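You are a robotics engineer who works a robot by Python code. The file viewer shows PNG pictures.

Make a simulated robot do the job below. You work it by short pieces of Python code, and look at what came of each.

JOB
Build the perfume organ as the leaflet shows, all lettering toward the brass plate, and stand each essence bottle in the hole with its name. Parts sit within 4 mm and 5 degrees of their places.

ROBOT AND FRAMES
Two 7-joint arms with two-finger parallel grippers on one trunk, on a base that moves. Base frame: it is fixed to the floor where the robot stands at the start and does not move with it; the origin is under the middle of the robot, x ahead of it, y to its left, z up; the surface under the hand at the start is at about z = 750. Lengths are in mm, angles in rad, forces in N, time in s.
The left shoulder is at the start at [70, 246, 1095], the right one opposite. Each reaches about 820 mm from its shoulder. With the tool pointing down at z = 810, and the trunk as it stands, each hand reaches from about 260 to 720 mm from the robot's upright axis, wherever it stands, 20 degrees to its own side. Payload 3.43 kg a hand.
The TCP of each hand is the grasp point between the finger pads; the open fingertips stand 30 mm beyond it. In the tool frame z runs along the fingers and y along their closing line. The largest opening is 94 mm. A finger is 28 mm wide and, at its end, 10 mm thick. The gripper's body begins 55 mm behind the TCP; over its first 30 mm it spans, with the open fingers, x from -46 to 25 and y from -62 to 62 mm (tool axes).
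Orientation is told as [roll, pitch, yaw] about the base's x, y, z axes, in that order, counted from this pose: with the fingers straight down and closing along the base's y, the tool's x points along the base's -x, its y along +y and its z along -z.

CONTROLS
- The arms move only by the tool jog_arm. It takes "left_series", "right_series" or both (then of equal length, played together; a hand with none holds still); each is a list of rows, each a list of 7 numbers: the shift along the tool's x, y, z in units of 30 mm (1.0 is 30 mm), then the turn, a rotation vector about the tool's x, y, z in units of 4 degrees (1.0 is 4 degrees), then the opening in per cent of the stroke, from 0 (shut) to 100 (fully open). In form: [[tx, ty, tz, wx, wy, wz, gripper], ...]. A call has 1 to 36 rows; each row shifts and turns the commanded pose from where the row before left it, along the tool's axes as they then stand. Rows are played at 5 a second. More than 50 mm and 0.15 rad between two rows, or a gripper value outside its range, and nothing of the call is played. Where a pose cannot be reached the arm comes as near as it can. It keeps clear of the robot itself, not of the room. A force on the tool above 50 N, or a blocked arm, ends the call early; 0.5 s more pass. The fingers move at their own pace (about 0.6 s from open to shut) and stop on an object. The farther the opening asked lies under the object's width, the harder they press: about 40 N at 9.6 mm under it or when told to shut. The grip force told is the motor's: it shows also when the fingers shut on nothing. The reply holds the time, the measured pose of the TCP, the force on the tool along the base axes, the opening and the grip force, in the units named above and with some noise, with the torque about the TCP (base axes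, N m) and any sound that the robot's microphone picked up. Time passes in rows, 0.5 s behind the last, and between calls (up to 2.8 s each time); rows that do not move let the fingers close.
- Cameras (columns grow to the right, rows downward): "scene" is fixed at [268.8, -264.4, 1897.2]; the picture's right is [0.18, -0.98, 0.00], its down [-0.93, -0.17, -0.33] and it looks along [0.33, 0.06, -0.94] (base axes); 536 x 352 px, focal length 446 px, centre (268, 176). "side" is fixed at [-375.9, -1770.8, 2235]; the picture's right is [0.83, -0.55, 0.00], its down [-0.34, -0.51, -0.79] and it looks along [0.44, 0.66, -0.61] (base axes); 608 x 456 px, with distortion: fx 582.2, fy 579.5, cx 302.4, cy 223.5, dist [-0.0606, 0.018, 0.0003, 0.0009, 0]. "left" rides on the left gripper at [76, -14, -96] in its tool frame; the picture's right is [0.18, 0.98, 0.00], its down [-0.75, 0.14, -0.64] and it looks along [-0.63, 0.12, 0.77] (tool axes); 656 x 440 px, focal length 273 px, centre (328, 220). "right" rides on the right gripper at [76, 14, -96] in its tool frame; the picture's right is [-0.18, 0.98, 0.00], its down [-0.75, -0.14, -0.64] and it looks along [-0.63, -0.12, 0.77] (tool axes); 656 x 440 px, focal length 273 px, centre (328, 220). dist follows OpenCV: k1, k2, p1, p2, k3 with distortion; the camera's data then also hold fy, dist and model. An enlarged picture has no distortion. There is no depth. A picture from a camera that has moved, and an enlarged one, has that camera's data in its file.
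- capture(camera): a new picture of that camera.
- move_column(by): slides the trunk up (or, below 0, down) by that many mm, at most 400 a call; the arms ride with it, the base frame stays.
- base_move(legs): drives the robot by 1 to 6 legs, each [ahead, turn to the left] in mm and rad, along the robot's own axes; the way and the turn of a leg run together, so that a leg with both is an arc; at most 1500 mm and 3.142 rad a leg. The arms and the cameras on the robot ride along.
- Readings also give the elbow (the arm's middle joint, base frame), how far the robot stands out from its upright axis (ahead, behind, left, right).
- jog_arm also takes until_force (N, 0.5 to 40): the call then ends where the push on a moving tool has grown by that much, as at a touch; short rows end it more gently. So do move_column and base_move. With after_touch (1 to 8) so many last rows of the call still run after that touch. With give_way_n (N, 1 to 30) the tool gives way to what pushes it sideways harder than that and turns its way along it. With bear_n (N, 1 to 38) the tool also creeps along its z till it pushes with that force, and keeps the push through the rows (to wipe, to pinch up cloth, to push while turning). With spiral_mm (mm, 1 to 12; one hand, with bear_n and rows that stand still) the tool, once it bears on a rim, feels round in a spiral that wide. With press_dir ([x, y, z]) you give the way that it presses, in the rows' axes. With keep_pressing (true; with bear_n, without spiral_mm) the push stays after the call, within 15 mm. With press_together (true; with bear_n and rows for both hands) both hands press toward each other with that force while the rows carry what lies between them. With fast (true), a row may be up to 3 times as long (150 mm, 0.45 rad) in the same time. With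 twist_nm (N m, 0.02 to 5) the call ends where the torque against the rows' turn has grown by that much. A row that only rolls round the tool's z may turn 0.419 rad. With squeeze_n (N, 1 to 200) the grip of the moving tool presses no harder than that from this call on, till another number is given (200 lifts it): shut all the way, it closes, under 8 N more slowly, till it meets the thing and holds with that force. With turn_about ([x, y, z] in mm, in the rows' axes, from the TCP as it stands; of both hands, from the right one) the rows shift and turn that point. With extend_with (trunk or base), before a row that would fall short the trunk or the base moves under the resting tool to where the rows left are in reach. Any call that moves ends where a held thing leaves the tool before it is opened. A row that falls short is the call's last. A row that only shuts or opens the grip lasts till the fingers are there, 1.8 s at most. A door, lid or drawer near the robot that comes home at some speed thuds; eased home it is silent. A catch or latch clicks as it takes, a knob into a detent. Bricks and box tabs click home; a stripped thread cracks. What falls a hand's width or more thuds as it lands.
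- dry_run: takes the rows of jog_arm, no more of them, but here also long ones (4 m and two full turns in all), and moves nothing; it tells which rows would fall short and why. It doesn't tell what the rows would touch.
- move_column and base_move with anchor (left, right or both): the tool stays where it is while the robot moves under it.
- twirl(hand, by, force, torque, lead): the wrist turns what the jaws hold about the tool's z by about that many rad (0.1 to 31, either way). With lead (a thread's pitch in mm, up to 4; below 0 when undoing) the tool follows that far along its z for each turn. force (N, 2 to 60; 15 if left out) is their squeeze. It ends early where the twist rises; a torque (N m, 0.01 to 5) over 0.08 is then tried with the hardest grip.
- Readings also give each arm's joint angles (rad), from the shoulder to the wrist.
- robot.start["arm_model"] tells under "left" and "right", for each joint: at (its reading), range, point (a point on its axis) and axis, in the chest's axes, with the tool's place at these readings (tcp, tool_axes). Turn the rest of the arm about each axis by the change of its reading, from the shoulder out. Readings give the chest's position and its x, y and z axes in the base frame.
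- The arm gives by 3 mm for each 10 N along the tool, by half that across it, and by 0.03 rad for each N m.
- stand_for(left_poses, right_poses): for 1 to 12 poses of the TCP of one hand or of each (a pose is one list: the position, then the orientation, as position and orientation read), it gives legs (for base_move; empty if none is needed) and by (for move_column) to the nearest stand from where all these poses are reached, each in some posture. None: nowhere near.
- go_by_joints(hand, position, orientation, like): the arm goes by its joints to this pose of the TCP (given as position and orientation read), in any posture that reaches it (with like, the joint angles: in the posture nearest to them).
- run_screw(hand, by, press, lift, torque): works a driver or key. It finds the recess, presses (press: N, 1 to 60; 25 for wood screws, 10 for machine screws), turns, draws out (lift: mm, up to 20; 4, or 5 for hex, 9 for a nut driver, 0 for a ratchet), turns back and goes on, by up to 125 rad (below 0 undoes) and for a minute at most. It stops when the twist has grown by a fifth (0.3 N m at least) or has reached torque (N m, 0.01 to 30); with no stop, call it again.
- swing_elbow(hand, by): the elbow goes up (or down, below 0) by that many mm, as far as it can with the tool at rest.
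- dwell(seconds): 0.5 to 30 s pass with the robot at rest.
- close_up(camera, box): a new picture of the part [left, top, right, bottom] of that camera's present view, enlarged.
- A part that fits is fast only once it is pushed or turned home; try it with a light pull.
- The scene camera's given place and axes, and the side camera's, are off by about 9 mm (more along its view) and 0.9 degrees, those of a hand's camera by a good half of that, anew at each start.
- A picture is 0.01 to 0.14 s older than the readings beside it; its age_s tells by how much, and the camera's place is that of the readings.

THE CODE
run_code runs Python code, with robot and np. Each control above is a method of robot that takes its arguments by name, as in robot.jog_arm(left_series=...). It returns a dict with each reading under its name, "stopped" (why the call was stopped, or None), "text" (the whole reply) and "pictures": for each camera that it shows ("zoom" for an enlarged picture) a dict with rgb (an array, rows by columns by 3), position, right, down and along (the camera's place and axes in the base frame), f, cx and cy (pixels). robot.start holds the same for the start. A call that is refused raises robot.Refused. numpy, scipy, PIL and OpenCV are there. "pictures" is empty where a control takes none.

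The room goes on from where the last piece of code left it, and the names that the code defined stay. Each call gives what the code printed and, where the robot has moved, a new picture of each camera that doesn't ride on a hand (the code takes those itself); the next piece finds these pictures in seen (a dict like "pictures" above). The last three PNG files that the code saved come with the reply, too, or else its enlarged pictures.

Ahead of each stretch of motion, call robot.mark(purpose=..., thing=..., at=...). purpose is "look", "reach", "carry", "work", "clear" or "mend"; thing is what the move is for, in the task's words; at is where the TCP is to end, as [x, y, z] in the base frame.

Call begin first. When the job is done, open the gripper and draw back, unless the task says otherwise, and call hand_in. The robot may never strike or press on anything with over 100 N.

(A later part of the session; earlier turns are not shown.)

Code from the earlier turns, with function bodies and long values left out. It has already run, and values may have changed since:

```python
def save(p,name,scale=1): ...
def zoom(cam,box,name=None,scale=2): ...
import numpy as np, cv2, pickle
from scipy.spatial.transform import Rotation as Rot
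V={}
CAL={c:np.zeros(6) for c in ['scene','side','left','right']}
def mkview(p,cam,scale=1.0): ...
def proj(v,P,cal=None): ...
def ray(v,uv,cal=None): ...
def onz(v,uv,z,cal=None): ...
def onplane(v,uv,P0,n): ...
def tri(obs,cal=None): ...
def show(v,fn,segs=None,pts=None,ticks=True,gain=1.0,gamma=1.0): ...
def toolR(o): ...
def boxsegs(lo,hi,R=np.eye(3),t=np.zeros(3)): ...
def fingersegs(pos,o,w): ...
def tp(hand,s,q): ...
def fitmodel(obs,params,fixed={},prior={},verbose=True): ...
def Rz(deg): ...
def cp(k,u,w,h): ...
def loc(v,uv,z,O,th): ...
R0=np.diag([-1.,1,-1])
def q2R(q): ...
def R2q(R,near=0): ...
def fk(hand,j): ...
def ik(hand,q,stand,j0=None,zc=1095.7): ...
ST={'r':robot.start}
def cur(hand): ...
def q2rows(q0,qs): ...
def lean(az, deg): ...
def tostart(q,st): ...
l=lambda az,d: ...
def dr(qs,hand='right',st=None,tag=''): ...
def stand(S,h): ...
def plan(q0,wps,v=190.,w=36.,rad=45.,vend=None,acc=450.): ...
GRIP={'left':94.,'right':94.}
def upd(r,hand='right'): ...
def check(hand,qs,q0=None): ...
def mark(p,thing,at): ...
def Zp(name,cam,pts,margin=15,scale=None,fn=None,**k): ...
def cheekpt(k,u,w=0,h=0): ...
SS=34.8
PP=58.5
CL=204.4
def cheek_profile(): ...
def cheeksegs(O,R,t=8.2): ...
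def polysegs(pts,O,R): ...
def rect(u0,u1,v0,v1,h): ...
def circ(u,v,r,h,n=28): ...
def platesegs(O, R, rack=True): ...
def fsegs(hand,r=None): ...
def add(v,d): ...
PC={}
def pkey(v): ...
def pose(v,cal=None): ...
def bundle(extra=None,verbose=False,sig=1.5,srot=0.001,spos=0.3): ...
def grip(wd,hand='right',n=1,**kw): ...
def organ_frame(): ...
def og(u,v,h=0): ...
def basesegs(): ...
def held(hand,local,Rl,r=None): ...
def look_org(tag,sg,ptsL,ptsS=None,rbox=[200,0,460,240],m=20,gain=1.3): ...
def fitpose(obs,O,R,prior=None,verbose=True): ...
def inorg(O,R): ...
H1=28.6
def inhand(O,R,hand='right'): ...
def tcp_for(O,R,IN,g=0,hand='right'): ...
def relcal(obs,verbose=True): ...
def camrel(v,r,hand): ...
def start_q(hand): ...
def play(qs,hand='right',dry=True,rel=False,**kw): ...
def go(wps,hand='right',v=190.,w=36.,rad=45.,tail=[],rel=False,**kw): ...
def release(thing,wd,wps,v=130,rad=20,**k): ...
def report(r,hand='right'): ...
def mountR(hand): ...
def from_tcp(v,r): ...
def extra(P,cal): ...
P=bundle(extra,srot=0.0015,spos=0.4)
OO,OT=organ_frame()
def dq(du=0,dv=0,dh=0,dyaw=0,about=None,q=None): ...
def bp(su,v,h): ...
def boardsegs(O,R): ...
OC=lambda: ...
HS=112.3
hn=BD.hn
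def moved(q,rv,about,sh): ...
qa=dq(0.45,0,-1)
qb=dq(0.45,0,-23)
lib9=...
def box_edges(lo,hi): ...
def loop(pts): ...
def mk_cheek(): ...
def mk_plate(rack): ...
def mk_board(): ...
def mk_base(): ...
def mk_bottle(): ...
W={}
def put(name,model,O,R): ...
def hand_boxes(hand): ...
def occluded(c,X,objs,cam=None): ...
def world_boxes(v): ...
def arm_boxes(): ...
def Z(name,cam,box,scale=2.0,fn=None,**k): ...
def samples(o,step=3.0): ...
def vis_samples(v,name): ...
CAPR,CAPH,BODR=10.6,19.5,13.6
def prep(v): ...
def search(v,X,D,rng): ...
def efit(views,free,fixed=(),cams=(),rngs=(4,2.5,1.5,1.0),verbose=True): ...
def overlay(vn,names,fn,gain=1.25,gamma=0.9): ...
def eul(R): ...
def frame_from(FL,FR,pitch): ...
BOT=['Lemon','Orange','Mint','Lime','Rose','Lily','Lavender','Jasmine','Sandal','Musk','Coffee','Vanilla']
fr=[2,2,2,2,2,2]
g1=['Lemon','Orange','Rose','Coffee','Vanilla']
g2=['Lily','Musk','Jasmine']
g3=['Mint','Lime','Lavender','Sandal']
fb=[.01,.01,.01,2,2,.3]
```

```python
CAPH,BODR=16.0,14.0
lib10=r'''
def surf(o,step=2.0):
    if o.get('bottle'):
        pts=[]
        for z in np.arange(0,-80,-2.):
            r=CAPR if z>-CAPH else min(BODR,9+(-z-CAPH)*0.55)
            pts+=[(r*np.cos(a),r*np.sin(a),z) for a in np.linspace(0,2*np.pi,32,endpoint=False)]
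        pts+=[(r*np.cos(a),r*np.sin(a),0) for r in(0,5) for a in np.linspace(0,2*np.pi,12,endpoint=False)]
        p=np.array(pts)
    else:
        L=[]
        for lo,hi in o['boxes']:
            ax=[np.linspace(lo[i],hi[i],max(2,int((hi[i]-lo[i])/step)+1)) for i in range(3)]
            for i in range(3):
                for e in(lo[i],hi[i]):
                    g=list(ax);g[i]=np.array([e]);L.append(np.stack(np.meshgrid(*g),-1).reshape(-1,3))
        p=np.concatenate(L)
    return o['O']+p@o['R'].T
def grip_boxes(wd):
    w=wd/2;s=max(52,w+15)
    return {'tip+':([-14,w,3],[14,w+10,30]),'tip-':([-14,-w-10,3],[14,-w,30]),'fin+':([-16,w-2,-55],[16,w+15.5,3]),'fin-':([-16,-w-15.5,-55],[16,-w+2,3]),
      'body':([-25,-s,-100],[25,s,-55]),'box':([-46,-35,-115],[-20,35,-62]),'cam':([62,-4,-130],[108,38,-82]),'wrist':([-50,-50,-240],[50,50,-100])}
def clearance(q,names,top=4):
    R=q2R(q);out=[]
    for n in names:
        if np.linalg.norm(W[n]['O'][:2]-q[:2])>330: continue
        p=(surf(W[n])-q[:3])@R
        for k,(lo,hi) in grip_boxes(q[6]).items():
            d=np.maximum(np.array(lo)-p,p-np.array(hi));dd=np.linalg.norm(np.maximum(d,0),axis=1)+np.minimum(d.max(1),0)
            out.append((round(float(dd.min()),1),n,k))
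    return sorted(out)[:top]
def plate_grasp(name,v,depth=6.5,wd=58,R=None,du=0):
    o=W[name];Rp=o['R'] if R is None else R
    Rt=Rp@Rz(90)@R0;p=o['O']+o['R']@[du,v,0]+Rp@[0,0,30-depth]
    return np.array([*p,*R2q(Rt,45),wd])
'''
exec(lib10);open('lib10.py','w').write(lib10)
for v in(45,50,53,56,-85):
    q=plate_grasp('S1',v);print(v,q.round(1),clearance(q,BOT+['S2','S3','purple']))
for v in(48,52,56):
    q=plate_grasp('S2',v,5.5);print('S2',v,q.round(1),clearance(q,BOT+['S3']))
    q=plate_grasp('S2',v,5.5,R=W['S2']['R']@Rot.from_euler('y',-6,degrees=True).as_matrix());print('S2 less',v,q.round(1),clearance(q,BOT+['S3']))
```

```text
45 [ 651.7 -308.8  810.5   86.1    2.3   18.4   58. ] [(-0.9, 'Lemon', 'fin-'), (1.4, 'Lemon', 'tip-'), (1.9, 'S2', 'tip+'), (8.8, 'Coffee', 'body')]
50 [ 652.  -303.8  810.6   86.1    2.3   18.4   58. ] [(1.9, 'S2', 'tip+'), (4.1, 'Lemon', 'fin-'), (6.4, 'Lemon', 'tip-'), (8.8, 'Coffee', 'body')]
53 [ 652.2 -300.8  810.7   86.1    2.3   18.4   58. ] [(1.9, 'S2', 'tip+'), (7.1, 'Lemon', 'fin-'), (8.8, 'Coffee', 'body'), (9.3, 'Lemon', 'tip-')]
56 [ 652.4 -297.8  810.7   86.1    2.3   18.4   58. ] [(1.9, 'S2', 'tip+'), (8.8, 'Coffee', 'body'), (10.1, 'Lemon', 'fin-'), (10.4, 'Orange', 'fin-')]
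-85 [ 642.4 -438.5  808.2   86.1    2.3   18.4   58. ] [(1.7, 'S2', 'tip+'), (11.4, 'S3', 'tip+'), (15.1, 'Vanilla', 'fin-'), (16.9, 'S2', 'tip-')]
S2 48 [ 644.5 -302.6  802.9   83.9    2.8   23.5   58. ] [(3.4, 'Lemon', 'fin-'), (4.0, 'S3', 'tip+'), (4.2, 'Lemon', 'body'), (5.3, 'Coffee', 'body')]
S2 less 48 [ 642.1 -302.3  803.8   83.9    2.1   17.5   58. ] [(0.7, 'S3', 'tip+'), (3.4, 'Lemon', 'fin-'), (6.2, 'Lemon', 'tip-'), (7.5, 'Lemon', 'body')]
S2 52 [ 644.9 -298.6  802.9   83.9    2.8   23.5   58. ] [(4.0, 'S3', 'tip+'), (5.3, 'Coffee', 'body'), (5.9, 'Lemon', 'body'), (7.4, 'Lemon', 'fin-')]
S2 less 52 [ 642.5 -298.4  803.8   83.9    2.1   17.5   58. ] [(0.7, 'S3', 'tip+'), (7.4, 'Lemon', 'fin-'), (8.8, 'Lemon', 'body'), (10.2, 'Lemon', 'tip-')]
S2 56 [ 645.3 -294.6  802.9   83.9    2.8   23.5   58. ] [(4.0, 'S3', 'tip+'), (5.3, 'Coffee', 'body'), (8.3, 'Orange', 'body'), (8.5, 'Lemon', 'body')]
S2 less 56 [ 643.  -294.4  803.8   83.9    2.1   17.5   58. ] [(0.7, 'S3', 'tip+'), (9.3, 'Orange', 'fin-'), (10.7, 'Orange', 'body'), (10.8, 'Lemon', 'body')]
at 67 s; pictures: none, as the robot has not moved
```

```python
import inspect
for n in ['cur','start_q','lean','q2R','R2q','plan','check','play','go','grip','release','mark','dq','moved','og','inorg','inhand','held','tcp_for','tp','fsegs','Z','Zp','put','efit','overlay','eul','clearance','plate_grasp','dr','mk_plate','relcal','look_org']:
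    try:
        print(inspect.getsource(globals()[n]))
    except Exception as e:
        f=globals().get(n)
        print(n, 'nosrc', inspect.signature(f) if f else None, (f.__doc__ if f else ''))
print(cur('right'), start_q('right'), GRIP)
```

```text
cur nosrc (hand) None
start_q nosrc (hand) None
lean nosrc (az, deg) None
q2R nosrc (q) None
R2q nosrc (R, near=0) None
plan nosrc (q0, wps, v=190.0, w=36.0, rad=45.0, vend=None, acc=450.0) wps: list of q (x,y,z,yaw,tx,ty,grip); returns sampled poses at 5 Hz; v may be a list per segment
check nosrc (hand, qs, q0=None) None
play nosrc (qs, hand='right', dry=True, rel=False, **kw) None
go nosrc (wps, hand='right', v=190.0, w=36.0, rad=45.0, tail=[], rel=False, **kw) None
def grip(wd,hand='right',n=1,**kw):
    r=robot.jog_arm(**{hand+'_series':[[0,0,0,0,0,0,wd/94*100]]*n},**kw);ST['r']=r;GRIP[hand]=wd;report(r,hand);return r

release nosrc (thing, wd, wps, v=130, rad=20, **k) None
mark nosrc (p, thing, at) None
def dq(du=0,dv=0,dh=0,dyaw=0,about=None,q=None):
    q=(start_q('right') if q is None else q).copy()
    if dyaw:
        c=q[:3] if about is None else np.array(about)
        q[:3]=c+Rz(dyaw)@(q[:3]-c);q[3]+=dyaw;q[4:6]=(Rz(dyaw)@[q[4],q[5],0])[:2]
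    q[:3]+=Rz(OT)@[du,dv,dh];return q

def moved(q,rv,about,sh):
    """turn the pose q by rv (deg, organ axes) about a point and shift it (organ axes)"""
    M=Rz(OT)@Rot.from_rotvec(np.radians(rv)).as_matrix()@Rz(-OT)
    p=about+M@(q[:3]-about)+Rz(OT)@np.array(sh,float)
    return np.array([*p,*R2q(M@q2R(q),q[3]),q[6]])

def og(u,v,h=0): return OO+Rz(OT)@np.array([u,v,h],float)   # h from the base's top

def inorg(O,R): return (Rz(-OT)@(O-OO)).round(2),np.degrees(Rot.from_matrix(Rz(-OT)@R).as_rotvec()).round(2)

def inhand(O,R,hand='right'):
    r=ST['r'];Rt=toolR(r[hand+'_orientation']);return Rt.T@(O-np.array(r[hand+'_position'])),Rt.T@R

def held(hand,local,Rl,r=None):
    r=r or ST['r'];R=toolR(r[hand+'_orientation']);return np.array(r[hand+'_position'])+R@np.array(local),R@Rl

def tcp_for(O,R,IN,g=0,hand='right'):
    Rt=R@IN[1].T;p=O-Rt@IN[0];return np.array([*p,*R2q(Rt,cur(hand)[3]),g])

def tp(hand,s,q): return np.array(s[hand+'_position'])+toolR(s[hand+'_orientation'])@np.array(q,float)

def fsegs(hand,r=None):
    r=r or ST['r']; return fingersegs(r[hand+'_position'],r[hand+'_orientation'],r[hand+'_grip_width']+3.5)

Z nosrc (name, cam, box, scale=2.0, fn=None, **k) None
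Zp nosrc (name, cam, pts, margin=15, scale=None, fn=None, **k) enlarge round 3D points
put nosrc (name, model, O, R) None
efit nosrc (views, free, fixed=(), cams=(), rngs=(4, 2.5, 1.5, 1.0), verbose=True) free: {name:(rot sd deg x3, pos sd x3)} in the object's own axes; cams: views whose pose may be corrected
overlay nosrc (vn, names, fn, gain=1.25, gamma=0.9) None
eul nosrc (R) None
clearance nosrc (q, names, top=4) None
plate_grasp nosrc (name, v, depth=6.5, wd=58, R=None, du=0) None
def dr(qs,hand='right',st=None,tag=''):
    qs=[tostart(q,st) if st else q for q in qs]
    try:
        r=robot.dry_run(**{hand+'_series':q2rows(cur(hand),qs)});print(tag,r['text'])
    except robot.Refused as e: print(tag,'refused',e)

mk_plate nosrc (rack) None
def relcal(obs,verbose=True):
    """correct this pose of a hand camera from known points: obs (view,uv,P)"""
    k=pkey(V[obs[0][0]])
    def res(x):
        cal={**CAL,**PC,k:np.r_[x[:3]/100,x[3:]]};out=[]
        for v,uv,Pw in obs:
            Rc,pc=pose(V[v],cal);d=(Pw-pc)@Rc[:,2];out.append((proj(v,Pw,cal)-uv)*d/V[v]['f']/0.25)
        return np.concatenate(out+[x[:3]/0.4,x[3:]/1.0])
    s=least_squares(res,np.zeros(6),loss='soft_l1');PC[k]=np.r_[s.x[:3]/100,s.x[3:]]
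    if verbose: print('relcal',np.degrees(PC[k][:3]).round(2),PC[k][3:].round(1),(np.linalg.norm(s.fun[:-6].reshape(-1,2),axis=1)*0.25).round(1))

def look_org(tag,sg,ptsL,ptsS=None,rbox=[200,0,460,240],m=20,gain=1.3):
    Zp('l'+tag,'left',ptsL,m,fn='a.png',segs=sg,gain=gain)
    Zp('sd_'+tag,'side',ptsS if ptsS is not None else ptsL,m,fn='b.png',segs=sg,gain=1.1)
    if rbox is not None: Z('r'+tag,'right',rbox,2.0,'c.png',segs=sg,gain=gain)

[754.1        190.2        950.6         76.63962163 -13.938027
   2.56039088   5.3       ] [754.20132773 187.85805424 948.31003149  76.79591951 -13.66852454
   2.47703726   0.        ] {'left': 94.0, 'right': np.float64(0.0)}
at 67 s; pictures: none, as the robot has not moved
```

```python
q=start_q('right')
q1=q.copy();q1[2]+=48;q1[6]=24
q2=q1.copy();q2[:3]=[745,120,1010];q2[4:6]*=0.6;q2[6]=30
release('back board',24,[q1,q2])
pts=[og(u,v,h) for u in (0,200) for v in (-135,135) for h in (0,175)]
Zp('l_b9','left',pts,15,fn='a.png',gain=1.3)
Zp('sd_b9','side',pts,15,fn='b.png',gain=1.1)
Zp('sc_b9','scene',pts,15,fn='c.png',gain=1.1)
print(W.keys())
```

```text
t=69.2 q=[746.5, 120.4, 1008.2, 76.75, -7.7, 1.29, 29.7] F=[0.4, 0.1, -0.5] mean=None T=[0.0, 0.0, -0.01] gf=0.0 j=[2.42, -0.21, -0.34, 1.31, 0.72, -1.52, -0.48] el=[454.7, 16.6, 1292.7] stop=
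   err [ 1.5   0.4  -1.8  -0.04  0.5  -0.2 ]
dict_keys(['base', 'CL', 'CR', 'board', 'S1', 'S2', 'S3', 'yellow', 'pink', 'purple', 'Lemon', 'Orange', 'Mint', 'Lime', 'Rose', 'Lily', 'Lavender', 'Jasmine', 'Sandal', 'Musk', 'Coffee', 'Vanilla'])
at 69 s; pictures: scene, side, a.png, b.png, c.png
```

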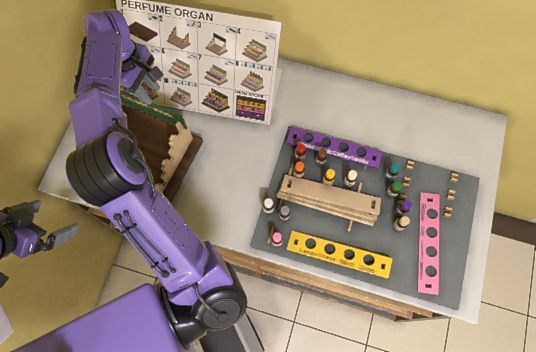

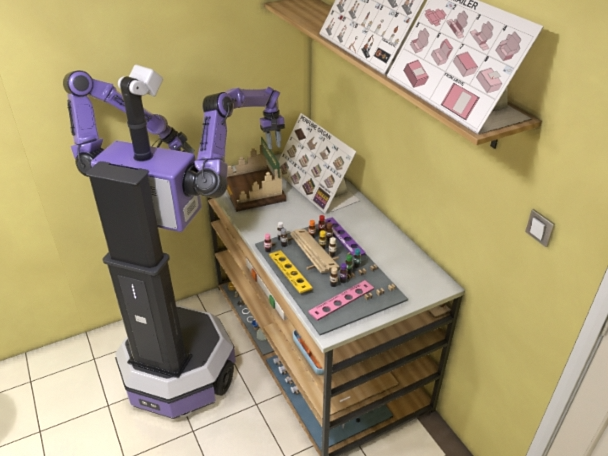

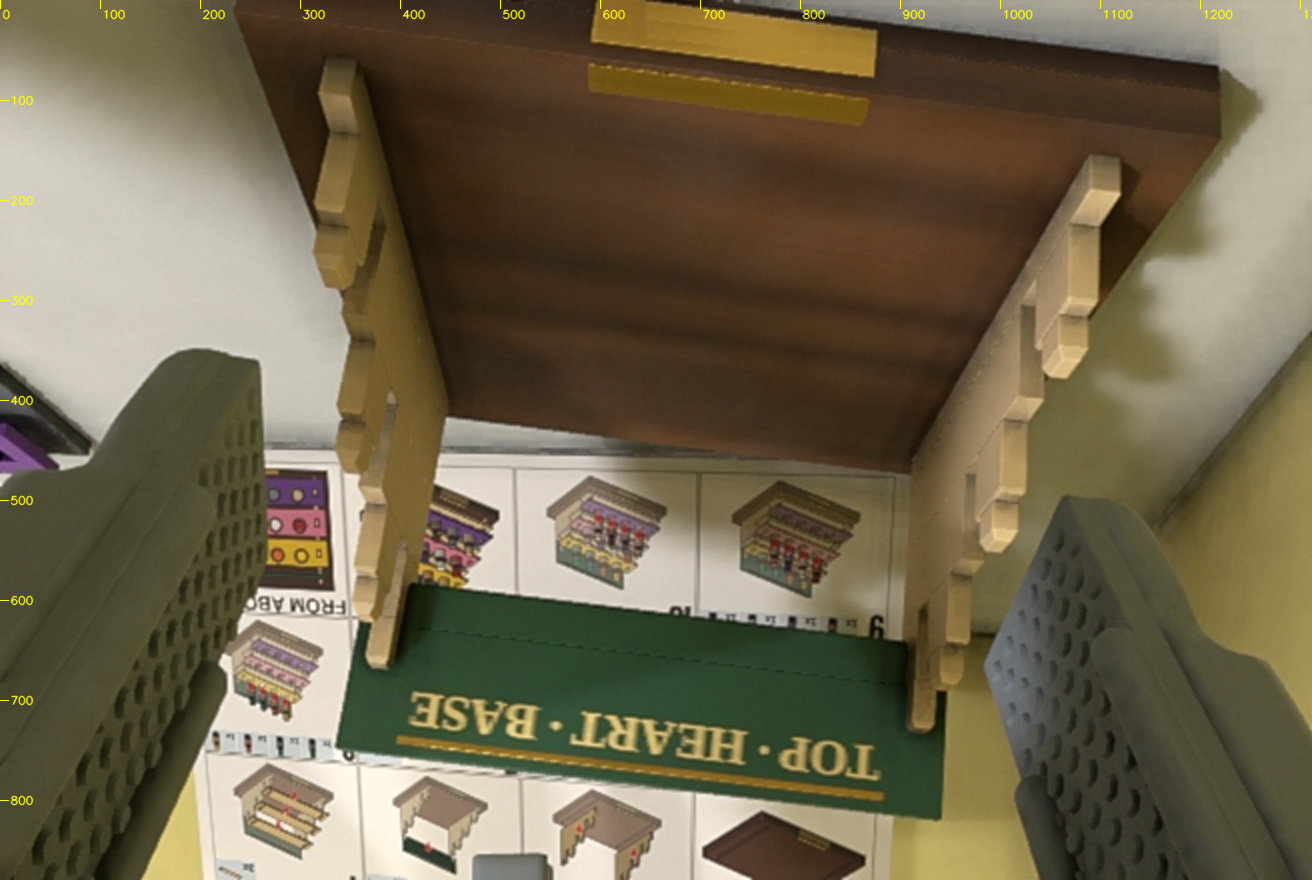

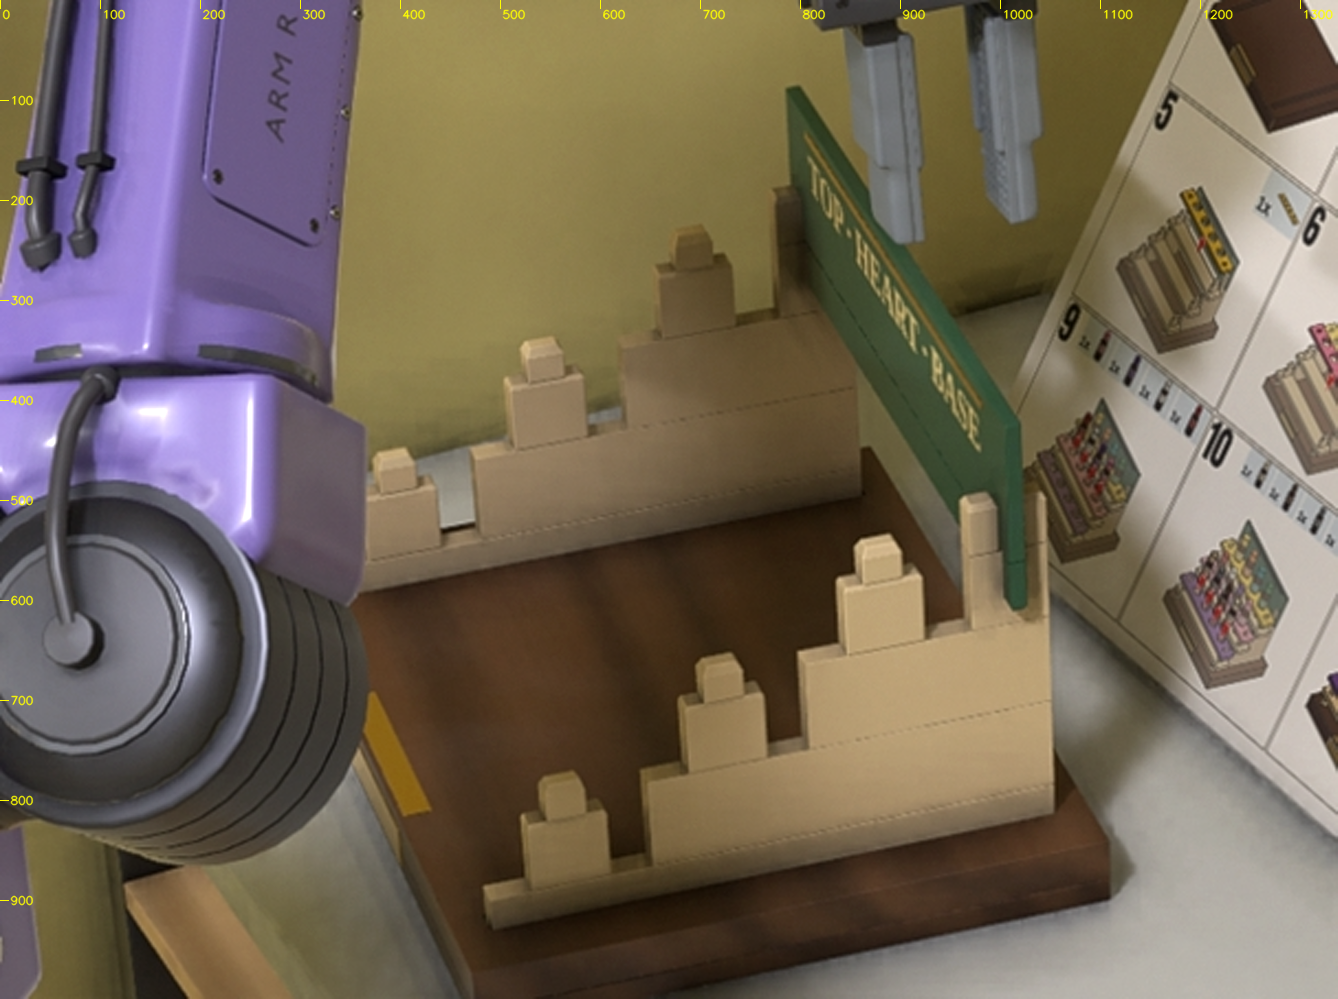

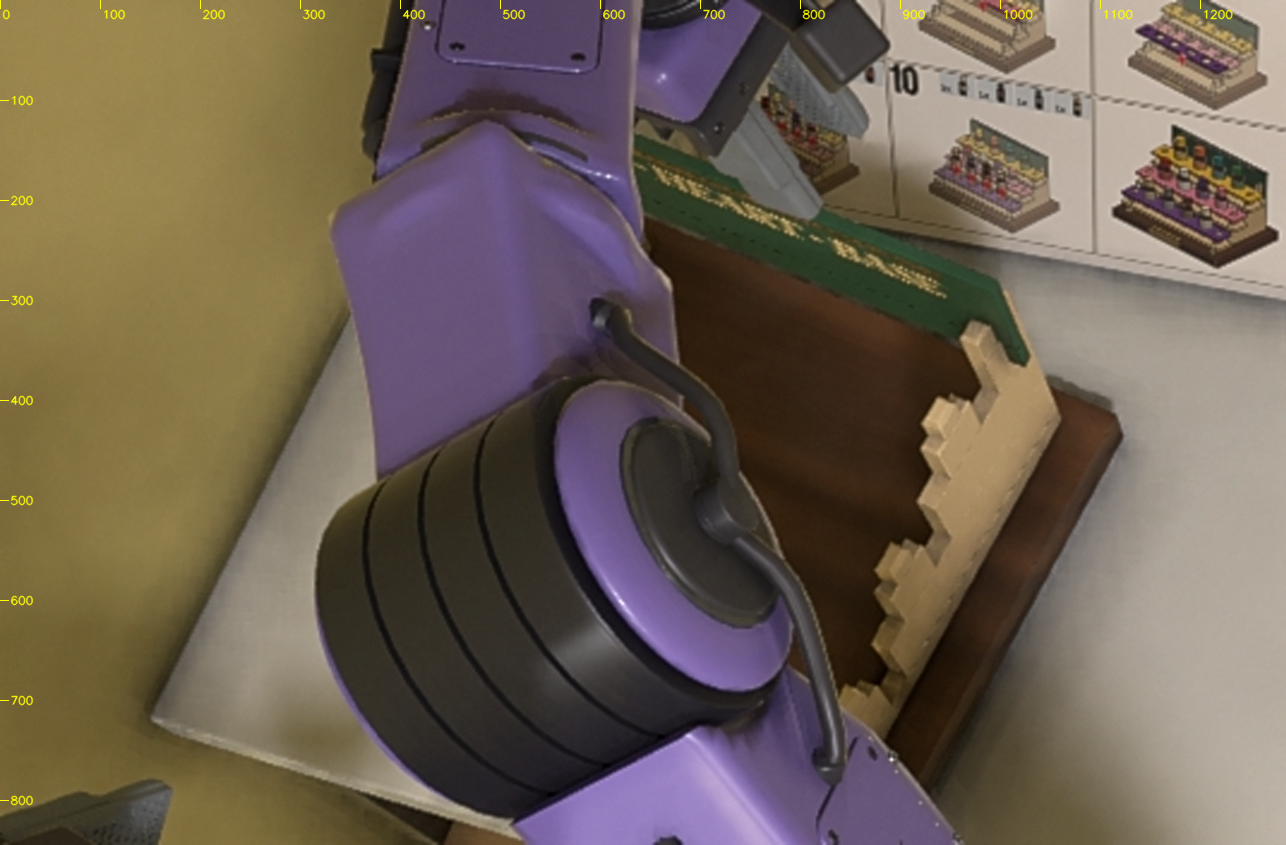

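```python
print(type(W['board']), W['board'].keys() if isinstance(W['board'],dict) else len(W['board']))
def show(n):
    w=W[n]
    O,R=(w['O'],w['R']) if isinstance(w,dict) else (w[1],w[2])
    print(n,inorg(O,R))
for n in ['base','CL','CR','board']: show(n)
Z('r_b9','right',[0,0,656,440],2.0,'c.png',gain=1.2)
efit(['l_b9','sd_b9','sc_b9'],{'board':([2,2,2],[3,3,3]),'CL':([1,.2,.2],[.5,.5,.3]),'CR':([1,.2,.2],[.5,.5,.3])},fixed=('base',),cams=('l_b9',))
for n in ['base','CL','CR','board']: show(n)
overlay('l_b9',['base','CL','CR','board'],'a.png')
overlay('sd_b9',['base','CL','CR','board'],'b.png')
```

```text
<class 'dict'> dict_keys(['boxes', 'edges', 'O', 'R'])
base (array([0., 0., 0.]), array([0., 0., 0.]))
CL (array([ -0. , 112.3, -16.3]), array([0., 0., 0.]))
CR (array([   0. , -112.3,  -16.3]), array([0., 0., 0.]))
board (array([191. ,   0. , 167.2]), array([0., 0., 0.]))
Traceback (most recent call last):
  File "code73", line 7, in <module>
    Z('r_b9','right',[0,0,656,440],2.0,'c.png',gain=1.2)
    ~^^^^^^^^^^^^^^^^^^^^^^^^^^^^^^^^^^^^^^^^^^^^^^^^^^^
TypeError: show() got an unexpected keyword argument 'gain'
at 69 s; pictures: 362_zoom.png
```

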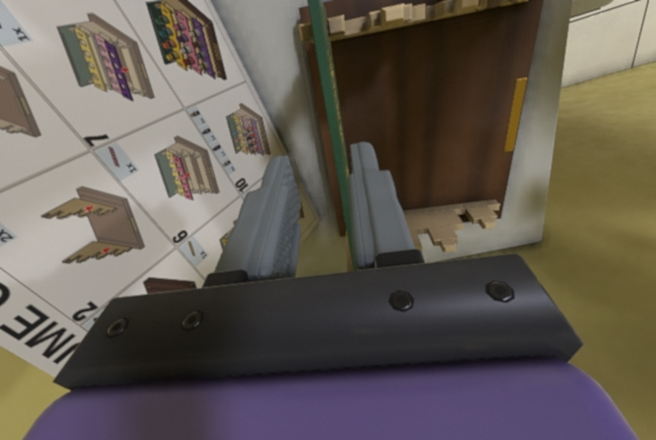

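```python
import dis,gc,types
pose_of=show
cands=[o for o in gc.get_objects() if isinstance(o,types.FunctionType) and o.__name__=='show']
print(cands)
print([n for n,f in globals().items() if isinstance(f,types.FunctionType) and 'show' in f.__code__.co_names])
dis.dis(Z)
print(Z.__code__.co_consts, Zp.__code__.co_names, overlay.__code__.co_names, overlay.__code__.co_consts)
print(V['l_b9'].keys(), {k:v for k,v in V['l_b9'].items() if k!='rgb'}, V['l_b9']['rgb'].shape)
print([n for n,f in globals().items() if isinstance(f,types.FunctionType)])
```

```text
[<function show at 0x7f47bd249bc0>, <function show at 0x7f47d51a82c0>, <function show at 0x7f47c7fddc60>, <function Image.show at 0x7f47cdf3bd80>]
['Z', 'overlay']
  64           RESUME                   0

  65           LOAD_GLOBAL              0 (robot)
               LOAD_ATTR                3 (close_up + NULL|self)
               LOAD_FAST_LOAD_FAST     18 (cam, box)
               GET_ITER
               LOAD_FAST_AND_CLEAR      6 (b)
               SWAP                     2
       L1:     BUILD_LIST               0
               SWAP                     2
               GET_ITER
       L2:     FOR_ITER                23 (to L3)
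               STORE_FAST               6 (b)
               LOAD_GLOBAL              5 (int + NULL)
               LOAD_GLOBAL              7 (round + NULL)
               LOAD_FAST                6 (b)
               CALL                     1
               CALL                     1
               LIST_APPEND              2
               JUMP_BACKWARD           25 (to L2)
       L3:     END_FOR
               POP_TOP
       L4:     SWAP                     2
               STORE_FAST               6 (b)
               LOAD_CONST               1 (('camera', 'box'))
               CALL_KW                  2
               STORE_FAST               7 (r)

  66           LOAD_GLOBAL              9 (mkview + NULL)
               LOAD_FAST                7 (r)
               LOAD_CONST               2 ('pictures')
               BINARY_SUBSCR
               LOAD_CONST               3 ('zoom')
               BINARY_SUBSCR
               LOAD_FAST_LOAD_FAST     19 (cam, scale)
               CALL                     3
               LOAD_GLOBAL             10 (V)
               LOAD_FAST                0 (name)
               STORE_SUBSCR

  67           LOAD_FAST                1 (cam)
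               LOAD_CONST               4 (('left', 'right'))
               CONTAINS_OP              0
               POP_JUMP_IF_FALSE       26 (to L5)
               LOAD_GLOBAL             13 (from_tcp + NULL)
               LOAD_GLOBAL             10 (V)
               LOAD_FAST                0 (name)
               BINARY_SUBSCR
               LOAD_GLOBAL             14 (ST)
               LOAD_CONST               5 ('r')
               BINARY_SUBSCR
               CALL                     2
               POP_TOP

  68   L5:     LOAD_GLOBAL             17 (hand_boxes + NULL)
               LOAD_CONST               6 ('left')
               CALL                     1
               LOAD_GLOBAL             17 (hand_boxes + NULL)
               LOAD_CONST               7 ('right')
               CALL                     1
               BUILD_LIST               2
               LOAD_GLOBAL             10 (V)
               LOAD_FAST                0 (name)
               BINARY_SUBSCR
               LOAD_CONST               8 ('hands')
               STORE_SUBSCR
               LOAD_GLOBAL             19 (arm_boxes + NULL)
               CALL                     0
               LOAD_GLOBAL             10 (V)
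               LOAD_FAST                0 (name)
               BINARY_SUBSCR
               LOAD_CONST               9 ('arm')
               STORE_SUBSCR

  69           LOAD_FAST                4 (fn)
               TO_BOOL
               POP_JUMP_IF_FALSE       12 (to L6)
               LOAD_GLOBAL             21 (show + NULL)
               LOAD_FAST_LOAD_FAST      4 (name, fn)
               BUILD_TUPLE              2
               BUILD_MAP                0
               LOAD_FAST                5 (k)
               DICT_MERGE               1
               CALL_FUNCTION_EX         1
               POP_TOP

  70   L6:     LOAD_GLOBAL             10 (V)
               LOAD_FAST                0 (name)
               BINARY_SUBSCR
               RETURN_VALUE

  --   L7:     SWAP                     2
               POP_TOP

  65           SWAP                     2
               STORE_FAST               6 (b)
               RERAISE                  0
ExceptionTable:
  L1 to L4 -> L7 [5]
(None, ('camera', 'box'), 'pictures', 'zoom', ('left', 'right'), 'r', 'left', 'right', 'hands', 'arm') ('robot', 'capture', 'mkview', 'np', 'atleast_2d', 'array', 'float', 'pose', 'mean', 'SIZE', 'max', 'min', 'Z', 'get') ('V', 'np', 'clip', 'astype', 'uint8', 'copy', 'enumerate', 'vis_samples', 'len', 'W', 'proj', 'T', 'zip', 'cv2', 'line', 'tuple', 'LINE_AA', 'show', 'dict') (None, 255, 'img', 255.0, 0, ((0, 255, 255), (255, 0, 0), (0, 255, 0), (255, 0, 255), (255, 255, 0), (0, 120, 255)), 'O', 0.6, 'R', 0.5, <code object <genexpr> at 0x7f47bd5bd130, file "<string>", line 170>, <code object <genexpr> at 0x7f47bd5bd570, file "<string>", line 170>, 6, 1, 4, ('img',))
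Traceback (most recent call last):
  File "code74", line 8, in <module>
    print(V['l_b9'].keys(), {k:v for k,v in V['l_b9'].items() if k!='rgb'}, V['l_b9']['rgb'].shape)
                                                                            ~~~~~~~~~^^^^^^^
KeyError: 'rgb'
at 69 s; pictures: none, as the robot has not moved
```

```python
from PIL import Image
import cv2
def show(name,fn,segs=None,gain=1.0,gamma=1.0,img=None,pts=None,**k):
    v=V[name]
    im=(np.clip((v['img']/255.0)**gamma*gain,0,1)*255).astype(np.uint8).copy() if img is None else img.copy()
    if segs is not None:
        for s in segs:
            a,b=np.array(s[0],float),np.array(s[1],float)
            Rc,pc=pose(v)
            if (a-pc)@Rc[:,2]<5 or (b-pc)@Rc[:,2]<5: continue
            pa,pb=proj(name,a),proj(name,b)
            cv2.line(im,tuple(int(round(x*16)) for x in np.ravel(pa)),tuple(int(round(x*16)) for x in np.ravel(pb)),(0,255,255),1,cv2.LINE_AA,4)
    h,w=im.shape[:2]
    for x in range(0,w,100):
        cv2.line(im,(x,0),(x,8),(255,255,0),1);cv2.putText(im,str(x),(x+2,22),cv2.FONT_HERSHEY_SIMPLEX,0.45,(255,255,0),1)
    for y in range(100,h,100):
        cv2.line(im,(0,y),(8,y),(255,255,0),1);cv2.putText(im,str(y),(10,y+5),cv2.FONT_HERSHEY_SIMPLEX,0.45,(255,255,0),1)
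    Image.fromarray(im).save(fn)
print(V['l_b9']['img'].shape,V['l_b9']['img'].dtype, fsegs('right')[:1])
Z('r_b9','right',[0,0,656,440],2.0,'c.png',gain=1.2,segs=fsegs('right'))
efit(['l_b9','sd_b9','sc_b9'],{'board':([2,2,2],[3,3,3]),'CL':([1,.2,.2],[.5,.5,.3]),'CR':([1,.2,.2],[.5,.5,.3])},fixed=('base',),cams=('l_b9',))
for n in ['base','CL','CR','board']: pose_of(n)
overlay('l_b9',['base','CL','CR','board'],'a.png')
overlay('sd_b9',['base','CL','CR','board'],'b.png')
```

```text
(880, 1312, 3) uint8 [(array([733.30257129, 136.35317299, 996.2465843 ]), array([732.85484935, 133.67282836, 976.4320619 ]))]
Traceback (most recent call last):
  File "code76", line 21, in <module>
    efit(['l_b9','sd_b9','sc_b9'],{'board':([2,2,2],[3,3,3]),'CL':([1,.2,.2],[.5,.5,.3]),'CR':([1,.2,.2],[.5,.5,.3])},fixed=('base',),cams=('l_b9',))
    ~~~~^^^^^^^^^^^^^^^^^^^^^^^^^^^^^^^^^^^^^^^^^^^^^^^^^^^^^^^^^^^^^^^^^^^^^^^^^^^^^^^^^^^^^^^^^^^^^^^^^^^^^^^^^^^^^^^^^^^^^^^^^^^^^^^^^^^^^^^^^^^^^
ValueError: all the input arrays must have same number of dimensions, but the array at index 0 has 2 dimension(s) and the array at index 3 has 1 dimension(s)
at 69 s; pictures: c.png
```

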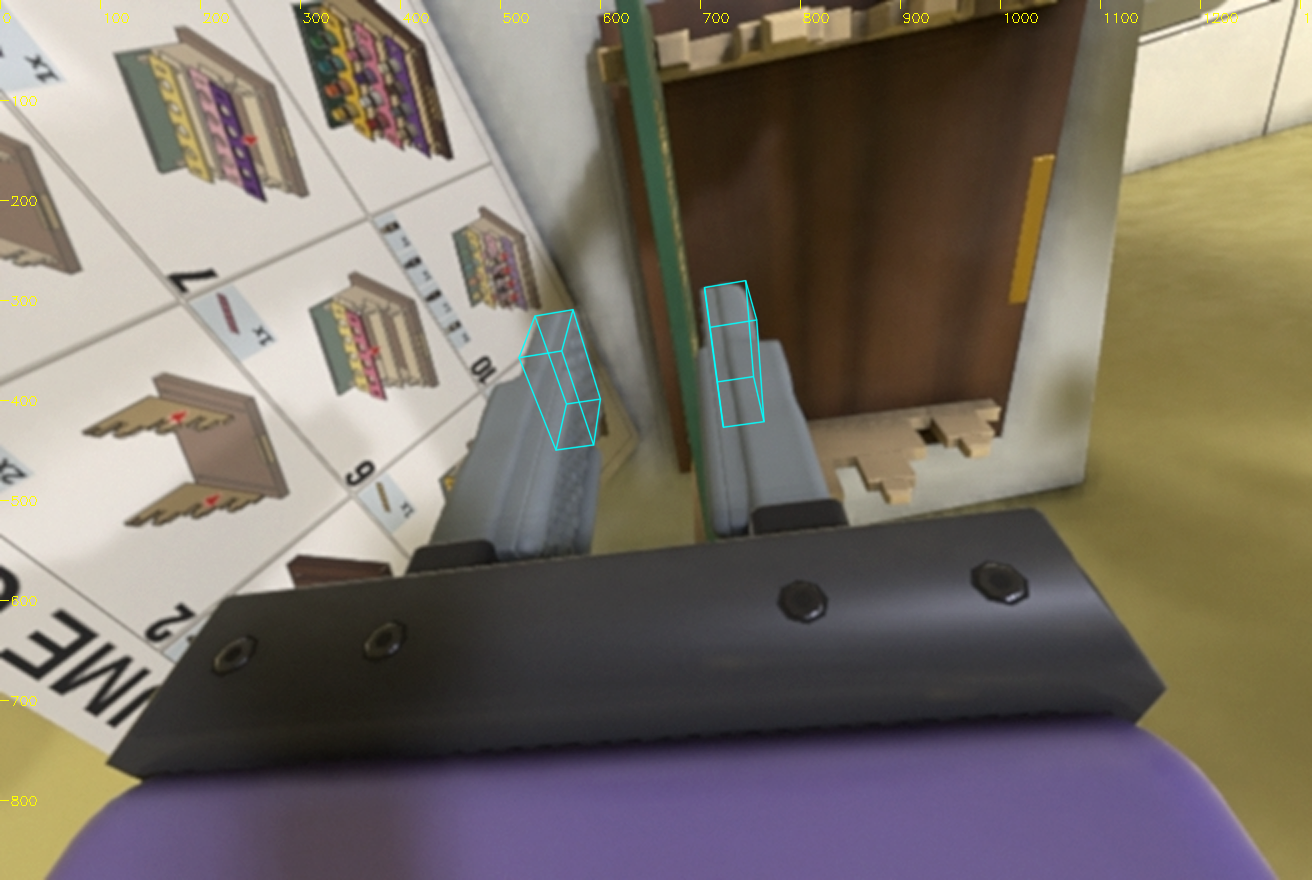

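```python
import copy
NOM={n:(W[n]['O'].copy(),W[n]['R'].copy()) for n in ['base','CL','CR','board']}
efit(['l_b9','sd_b9','sc_b9'],{'board':[2,2,2,3,3,3],'CL':[1,.2,.2,.5,.5,.3],'CR':[1,.2,.2,.5,.5,.3]},fixed=('base',),cams=('l_b9',))
for n in ['base','CL','CR','board']: pose_of(n)
overlay('l_b9',['base','CL','CR','board'],'a.png')
overlay('sd_b9',['base','CL','CR','board'],'b.png')
```

```text
board moved [ 0.04 -0.72  0.45 -0.93 -0.47  0.27] sd [0.08 0.12 0.05 0.11 0.18 0.15] {'l_b9': (188, 69), 'sd_b9': (168, 88), 'sc_b9': (87, 59)}
CL moved [ 0.23 -0.34  0.06 -0.84 -0.04 -0.13] sd [0.15 0.09 0.09 0.15 0.22 0.18] {'l_b9': (258, 64), 'sd_b9': (235, 61)}
CR moved [-0.12 -0.32  0.03  0.24 -0.36 -0.17] sd [0.12 0.07 0.08 0.11 0.17 0.15] {'l_b9': (276, 76), 'sd_b9': (302, 66), 'sc_b9': (202, 75)}
 cam left [0.11 0.12 0.18] [1.5 1.  0.9]
base (array([0., 0., 0.]), array([0., 0., 0.]))
CL (array([ -0.84, 112.26, -16.43]), array([ 0.23, -0.34,  0.06]))
CR (array([   0.24, -112.66,  -16.47]), array([-0.12, -0.32,  0.03]))
board (array([190.07,  -0.47, 167.47]), array([ 0.04, -0.72,  0.45]))
Traceback (most recent call last):
  File "code77", line 5, in <module>
    overlay('l_b9',['base','CL','CR','board'],'a.png')
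    ~~~~~~~^^^^^^^^^^^^^^^^^^^^^^^^^^^^^^^^^^^^^^^^^^^
  File "code76", line 4, in show
    v=V[name]
      ~^^^^^^
TypeError: unhashable type: 'dict'
at 69 s; pictures: none, as the robot has not moved
```

```python
def show(name,fn,segs=None,gain=1.0,gamma=1.0,**k):
    v=V[name] if isinstance(name,str) else name
    im=(np.clip((v['img']/255.0)**gamma*gain,0,1)*255).astype(np.uint8).copy()
    if segs is not None:
        Rc,pc=pose(v)
        for s in segs:
            a,b=np.array(s[0],float),np.array(s[1],float)
            if (a-pc)@Rc[:,2]<5 or (b-pc)@Rc[:,2]<5: continue
            pa,pb=proj(name,a),proj(name,b)
            cv2.line(im,tuple(int(round(x*16)) for x in np.ravel(pa)),tuple(int(round(x*16)) for x in np.ravel(pb)),(0,255,255),1,cv2.LINE_AA,4)
    h,w=im.shape[:2]
    for x in range(0,w,100):
        cv2.line(im,(x,0),(x,8),(255,255,0),1);cv2.putText(im,str(x),(x+2,22),cv2.FONT_HERSHEY_SIMPLEX,0.45,(255,255,0),1)
    for y in range(100,h,100):
        cv2.line(im,(0,y),(8,y),(255,255,0),1);cv2.putText(im,str(y),(10,y+5),cv2.FONT_HERSHEY_SIMPLEX,0.45,(255,255,0),1)
    Image.fromarray(im).save(fn)
overlay('l_b9',['base','CL','CR','board'],'a.png')
overlay('sd_b9',['base','CL','CR','board'],'b.png')
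pts=[W['S1']['O']+np.array([x,y,z]) for x in (-60,80) for y in (-150,150) for z in (-30,50)]
Zp('sc_s1','scene',pts,10,fn='c.png',gain=1.1)
ALL=[n for n in W]
for v in (54,0,-20,20,35,-85):
    g=plate_grasp('S1',v);print(v,g.round(1),clearance(g,[n for n in ALL if n!='S1']))
```

```text
54 [ 652.3 -299.8  810.7   86.1    2.3   18.4   58. ] [(1.9, 'S2', 'tip+'), (8.1, 'Lemon', 'fin-'), (8.8, 'Coffee', 'body'), (10.3, 'Lemon', 'tip-')]
0 [ 648.5 -353.7  809.7   86.1    2.3   18.4   58. ] [(-8.7, 'Lemon', 'fin-'), (-4.8, 'Lemon', 'tip-'), (1.9, 'S2', 'tip+'), (9.6, 'Vanilla', 'fin-')]
-20 [ 647.  -373.6  809.3   86.1    2.3   18.4   58. ] [(-8.7, 'Vanilla', 'fin-'), (-3.3, 'Vanilla', 'tip-'), (1.8, 'S2', 'tip+'), (5.7, 'Lemon', 'fin-')]
20 [ 649.9 -333.8  810.1   86.1    2.3   18.4   58. ] [(-8.7, 'Lemon', 'fin-'), (-5.0, 'Lemon', 'tip-'), (1.9, 'S2', 'tip+'), (9.0, 'Coffee', 'body')]
35 [ 651.  -318.8  810.3   86.1    2.3   18.4   58. ] [(-8.7, 'Lemon', 'fin-'), (-5.0, 'Lemon', 'tip-'), (1.9, 'S2', 'tip+'), (8.8, 'Coffee', 'body')]
-85 [ 642.4 -438.5  808.2   86.1    2.3   18.4   58. ] [(1.7, 'S2', 'tip+'), (11.4, 'S3', 'tip+'), (15.1, 'Vanilla', 'fin-'), (16.9, 'S2', 'tip-')]
at 69 s; pictures: a.png, b.png, c.png
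```

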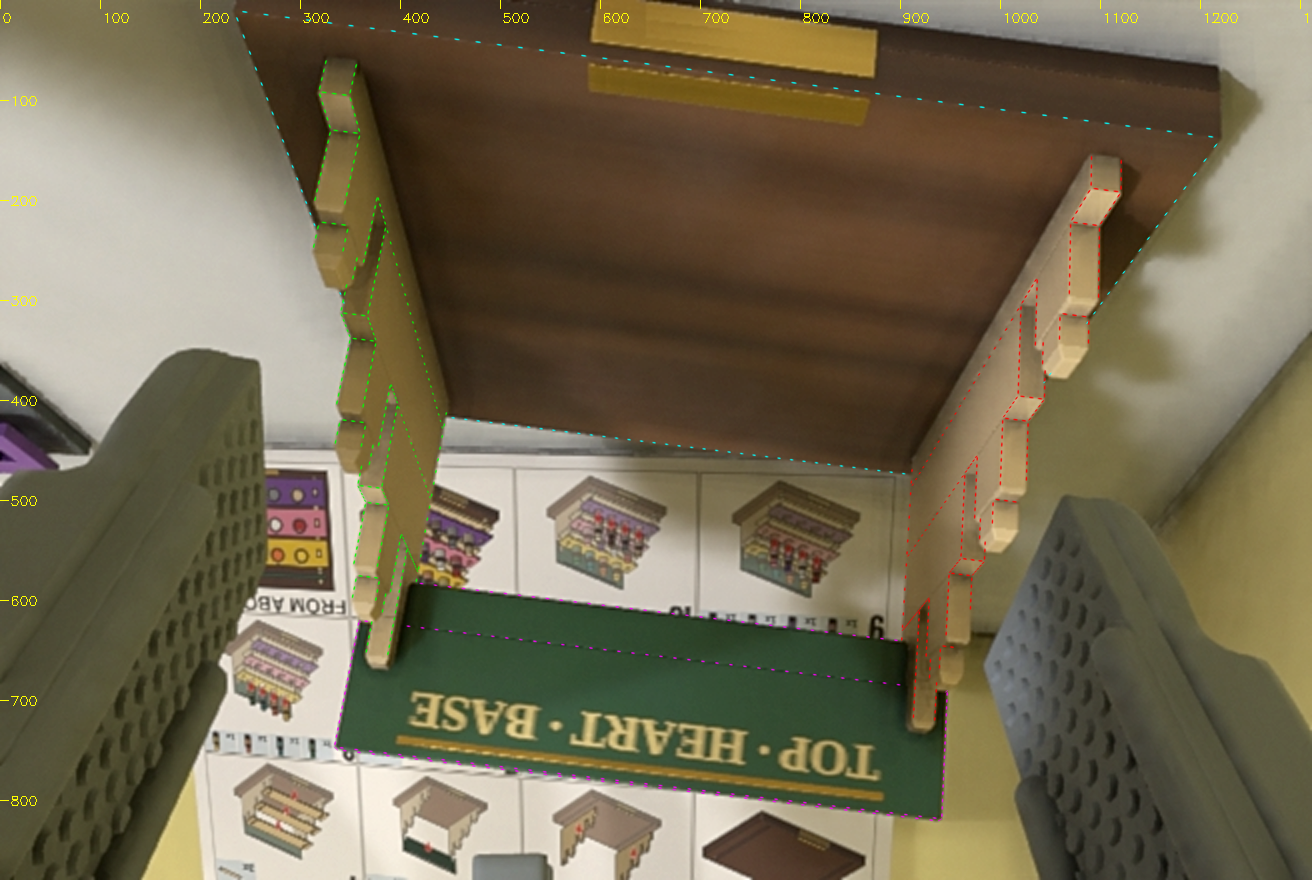

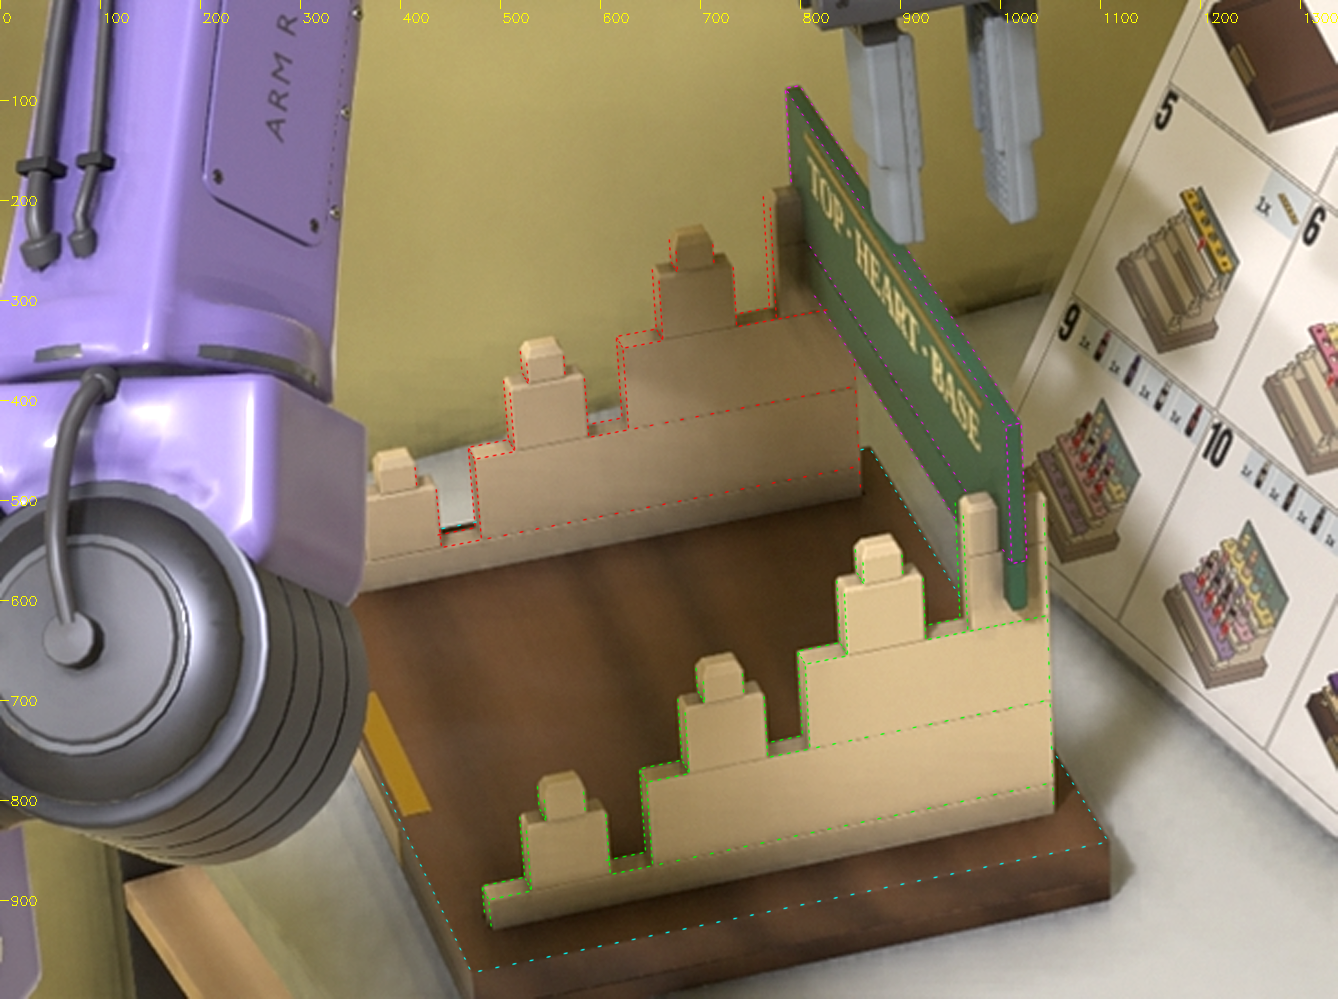

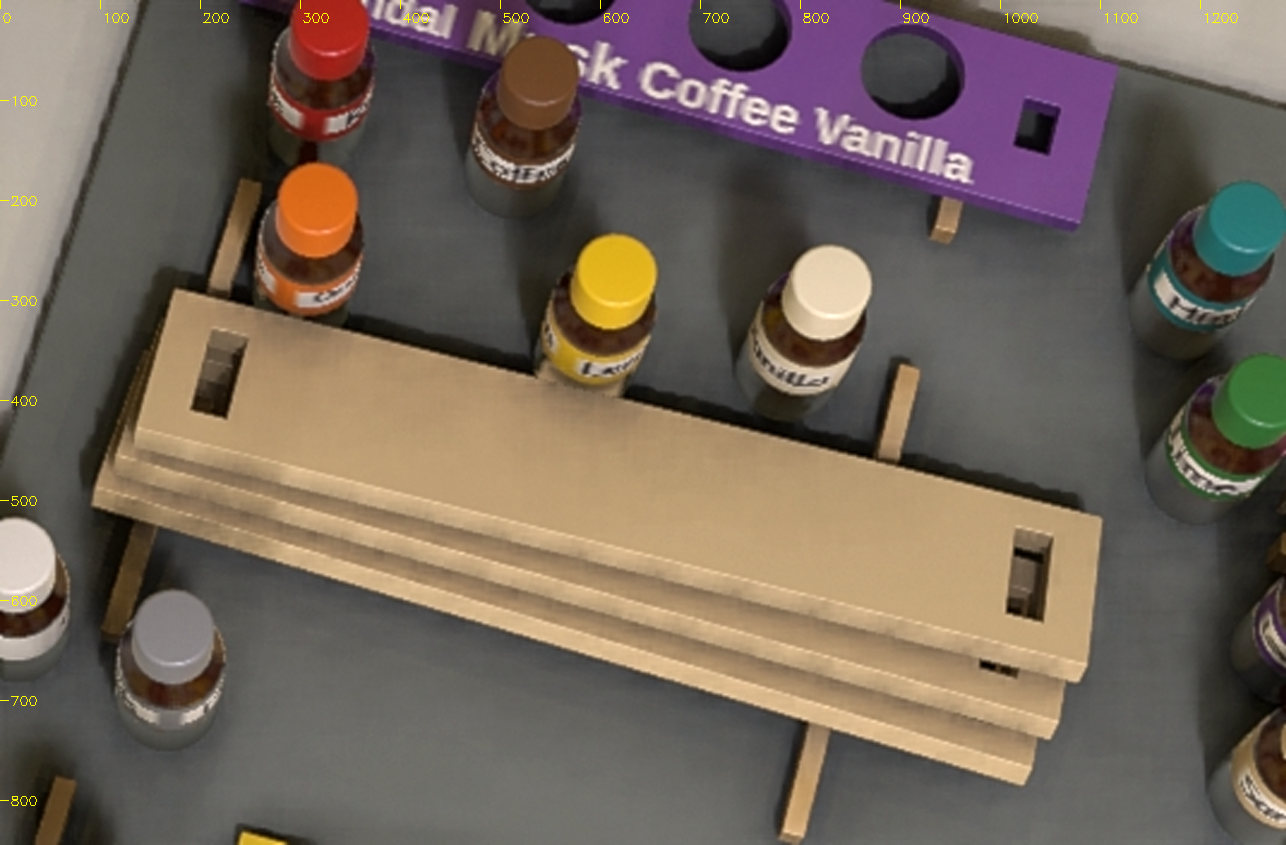

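```python
def back(q,d,g=None):
    q=q.copy();q[:3]-=q2R(q)[:,2]*d
    if g is not None:q[6]=g
    return q
def path_clear(qs,names,n=3):
    best=[]
    for i,q in enumerate(qs):
        c=clearance(q,names,top=1)
        if c: best.append((c[0],i))
    return sorted(best)[:n]
g=plate_grasp('S1',54)
via=np.array([735,-80,1000,80,-1,8,50.])
wps=[via,back(g,110),back(g,22)]
qs=plan(start_q('right'),wps,v=[230,230,130])
print(len(qs),path_clear(qs,ALL))
mark('reach','shelf',g[:3])
play(qs)
Z('r_s1','right',[100,0,560,300],2.8,'a.png',gain=1.15,segs=fsegs('right'))
Zp('sd_s1','side',pts,10,fn='b.png',gain=1.1,segs=fsegs('right'))
Zp('sc_s1b','scene',pts,10,fn='c.png',gain=1.1,segs=fsegs('right'))
```

```text
15 [((10.2, 'Lemon', 'fin-'), 14), ((10.2, 'Lemon', 'tip-'), 13), ((13.5, 'Coffee', 'fin-'), 12)]
t=72.7 q=[660.2, -296.4, 827.1, 86.39, 2.87, 18.59, 58.1] F=[0.4, -0.1, -0.5] mean=None T=[-0.02, 0.02, -0.02] gf=0.0 j=[2.62, 0.64, -0.87, 1.78, 0.24, -1.02, -1.58] el=[535.4, -223.8, 1274.7] stop=
   err [ 0.93  4.31 -4.42  0.3   0.56  0.14]
at 73 s; pictures: scene, side, a.png, b.png, c.png
```

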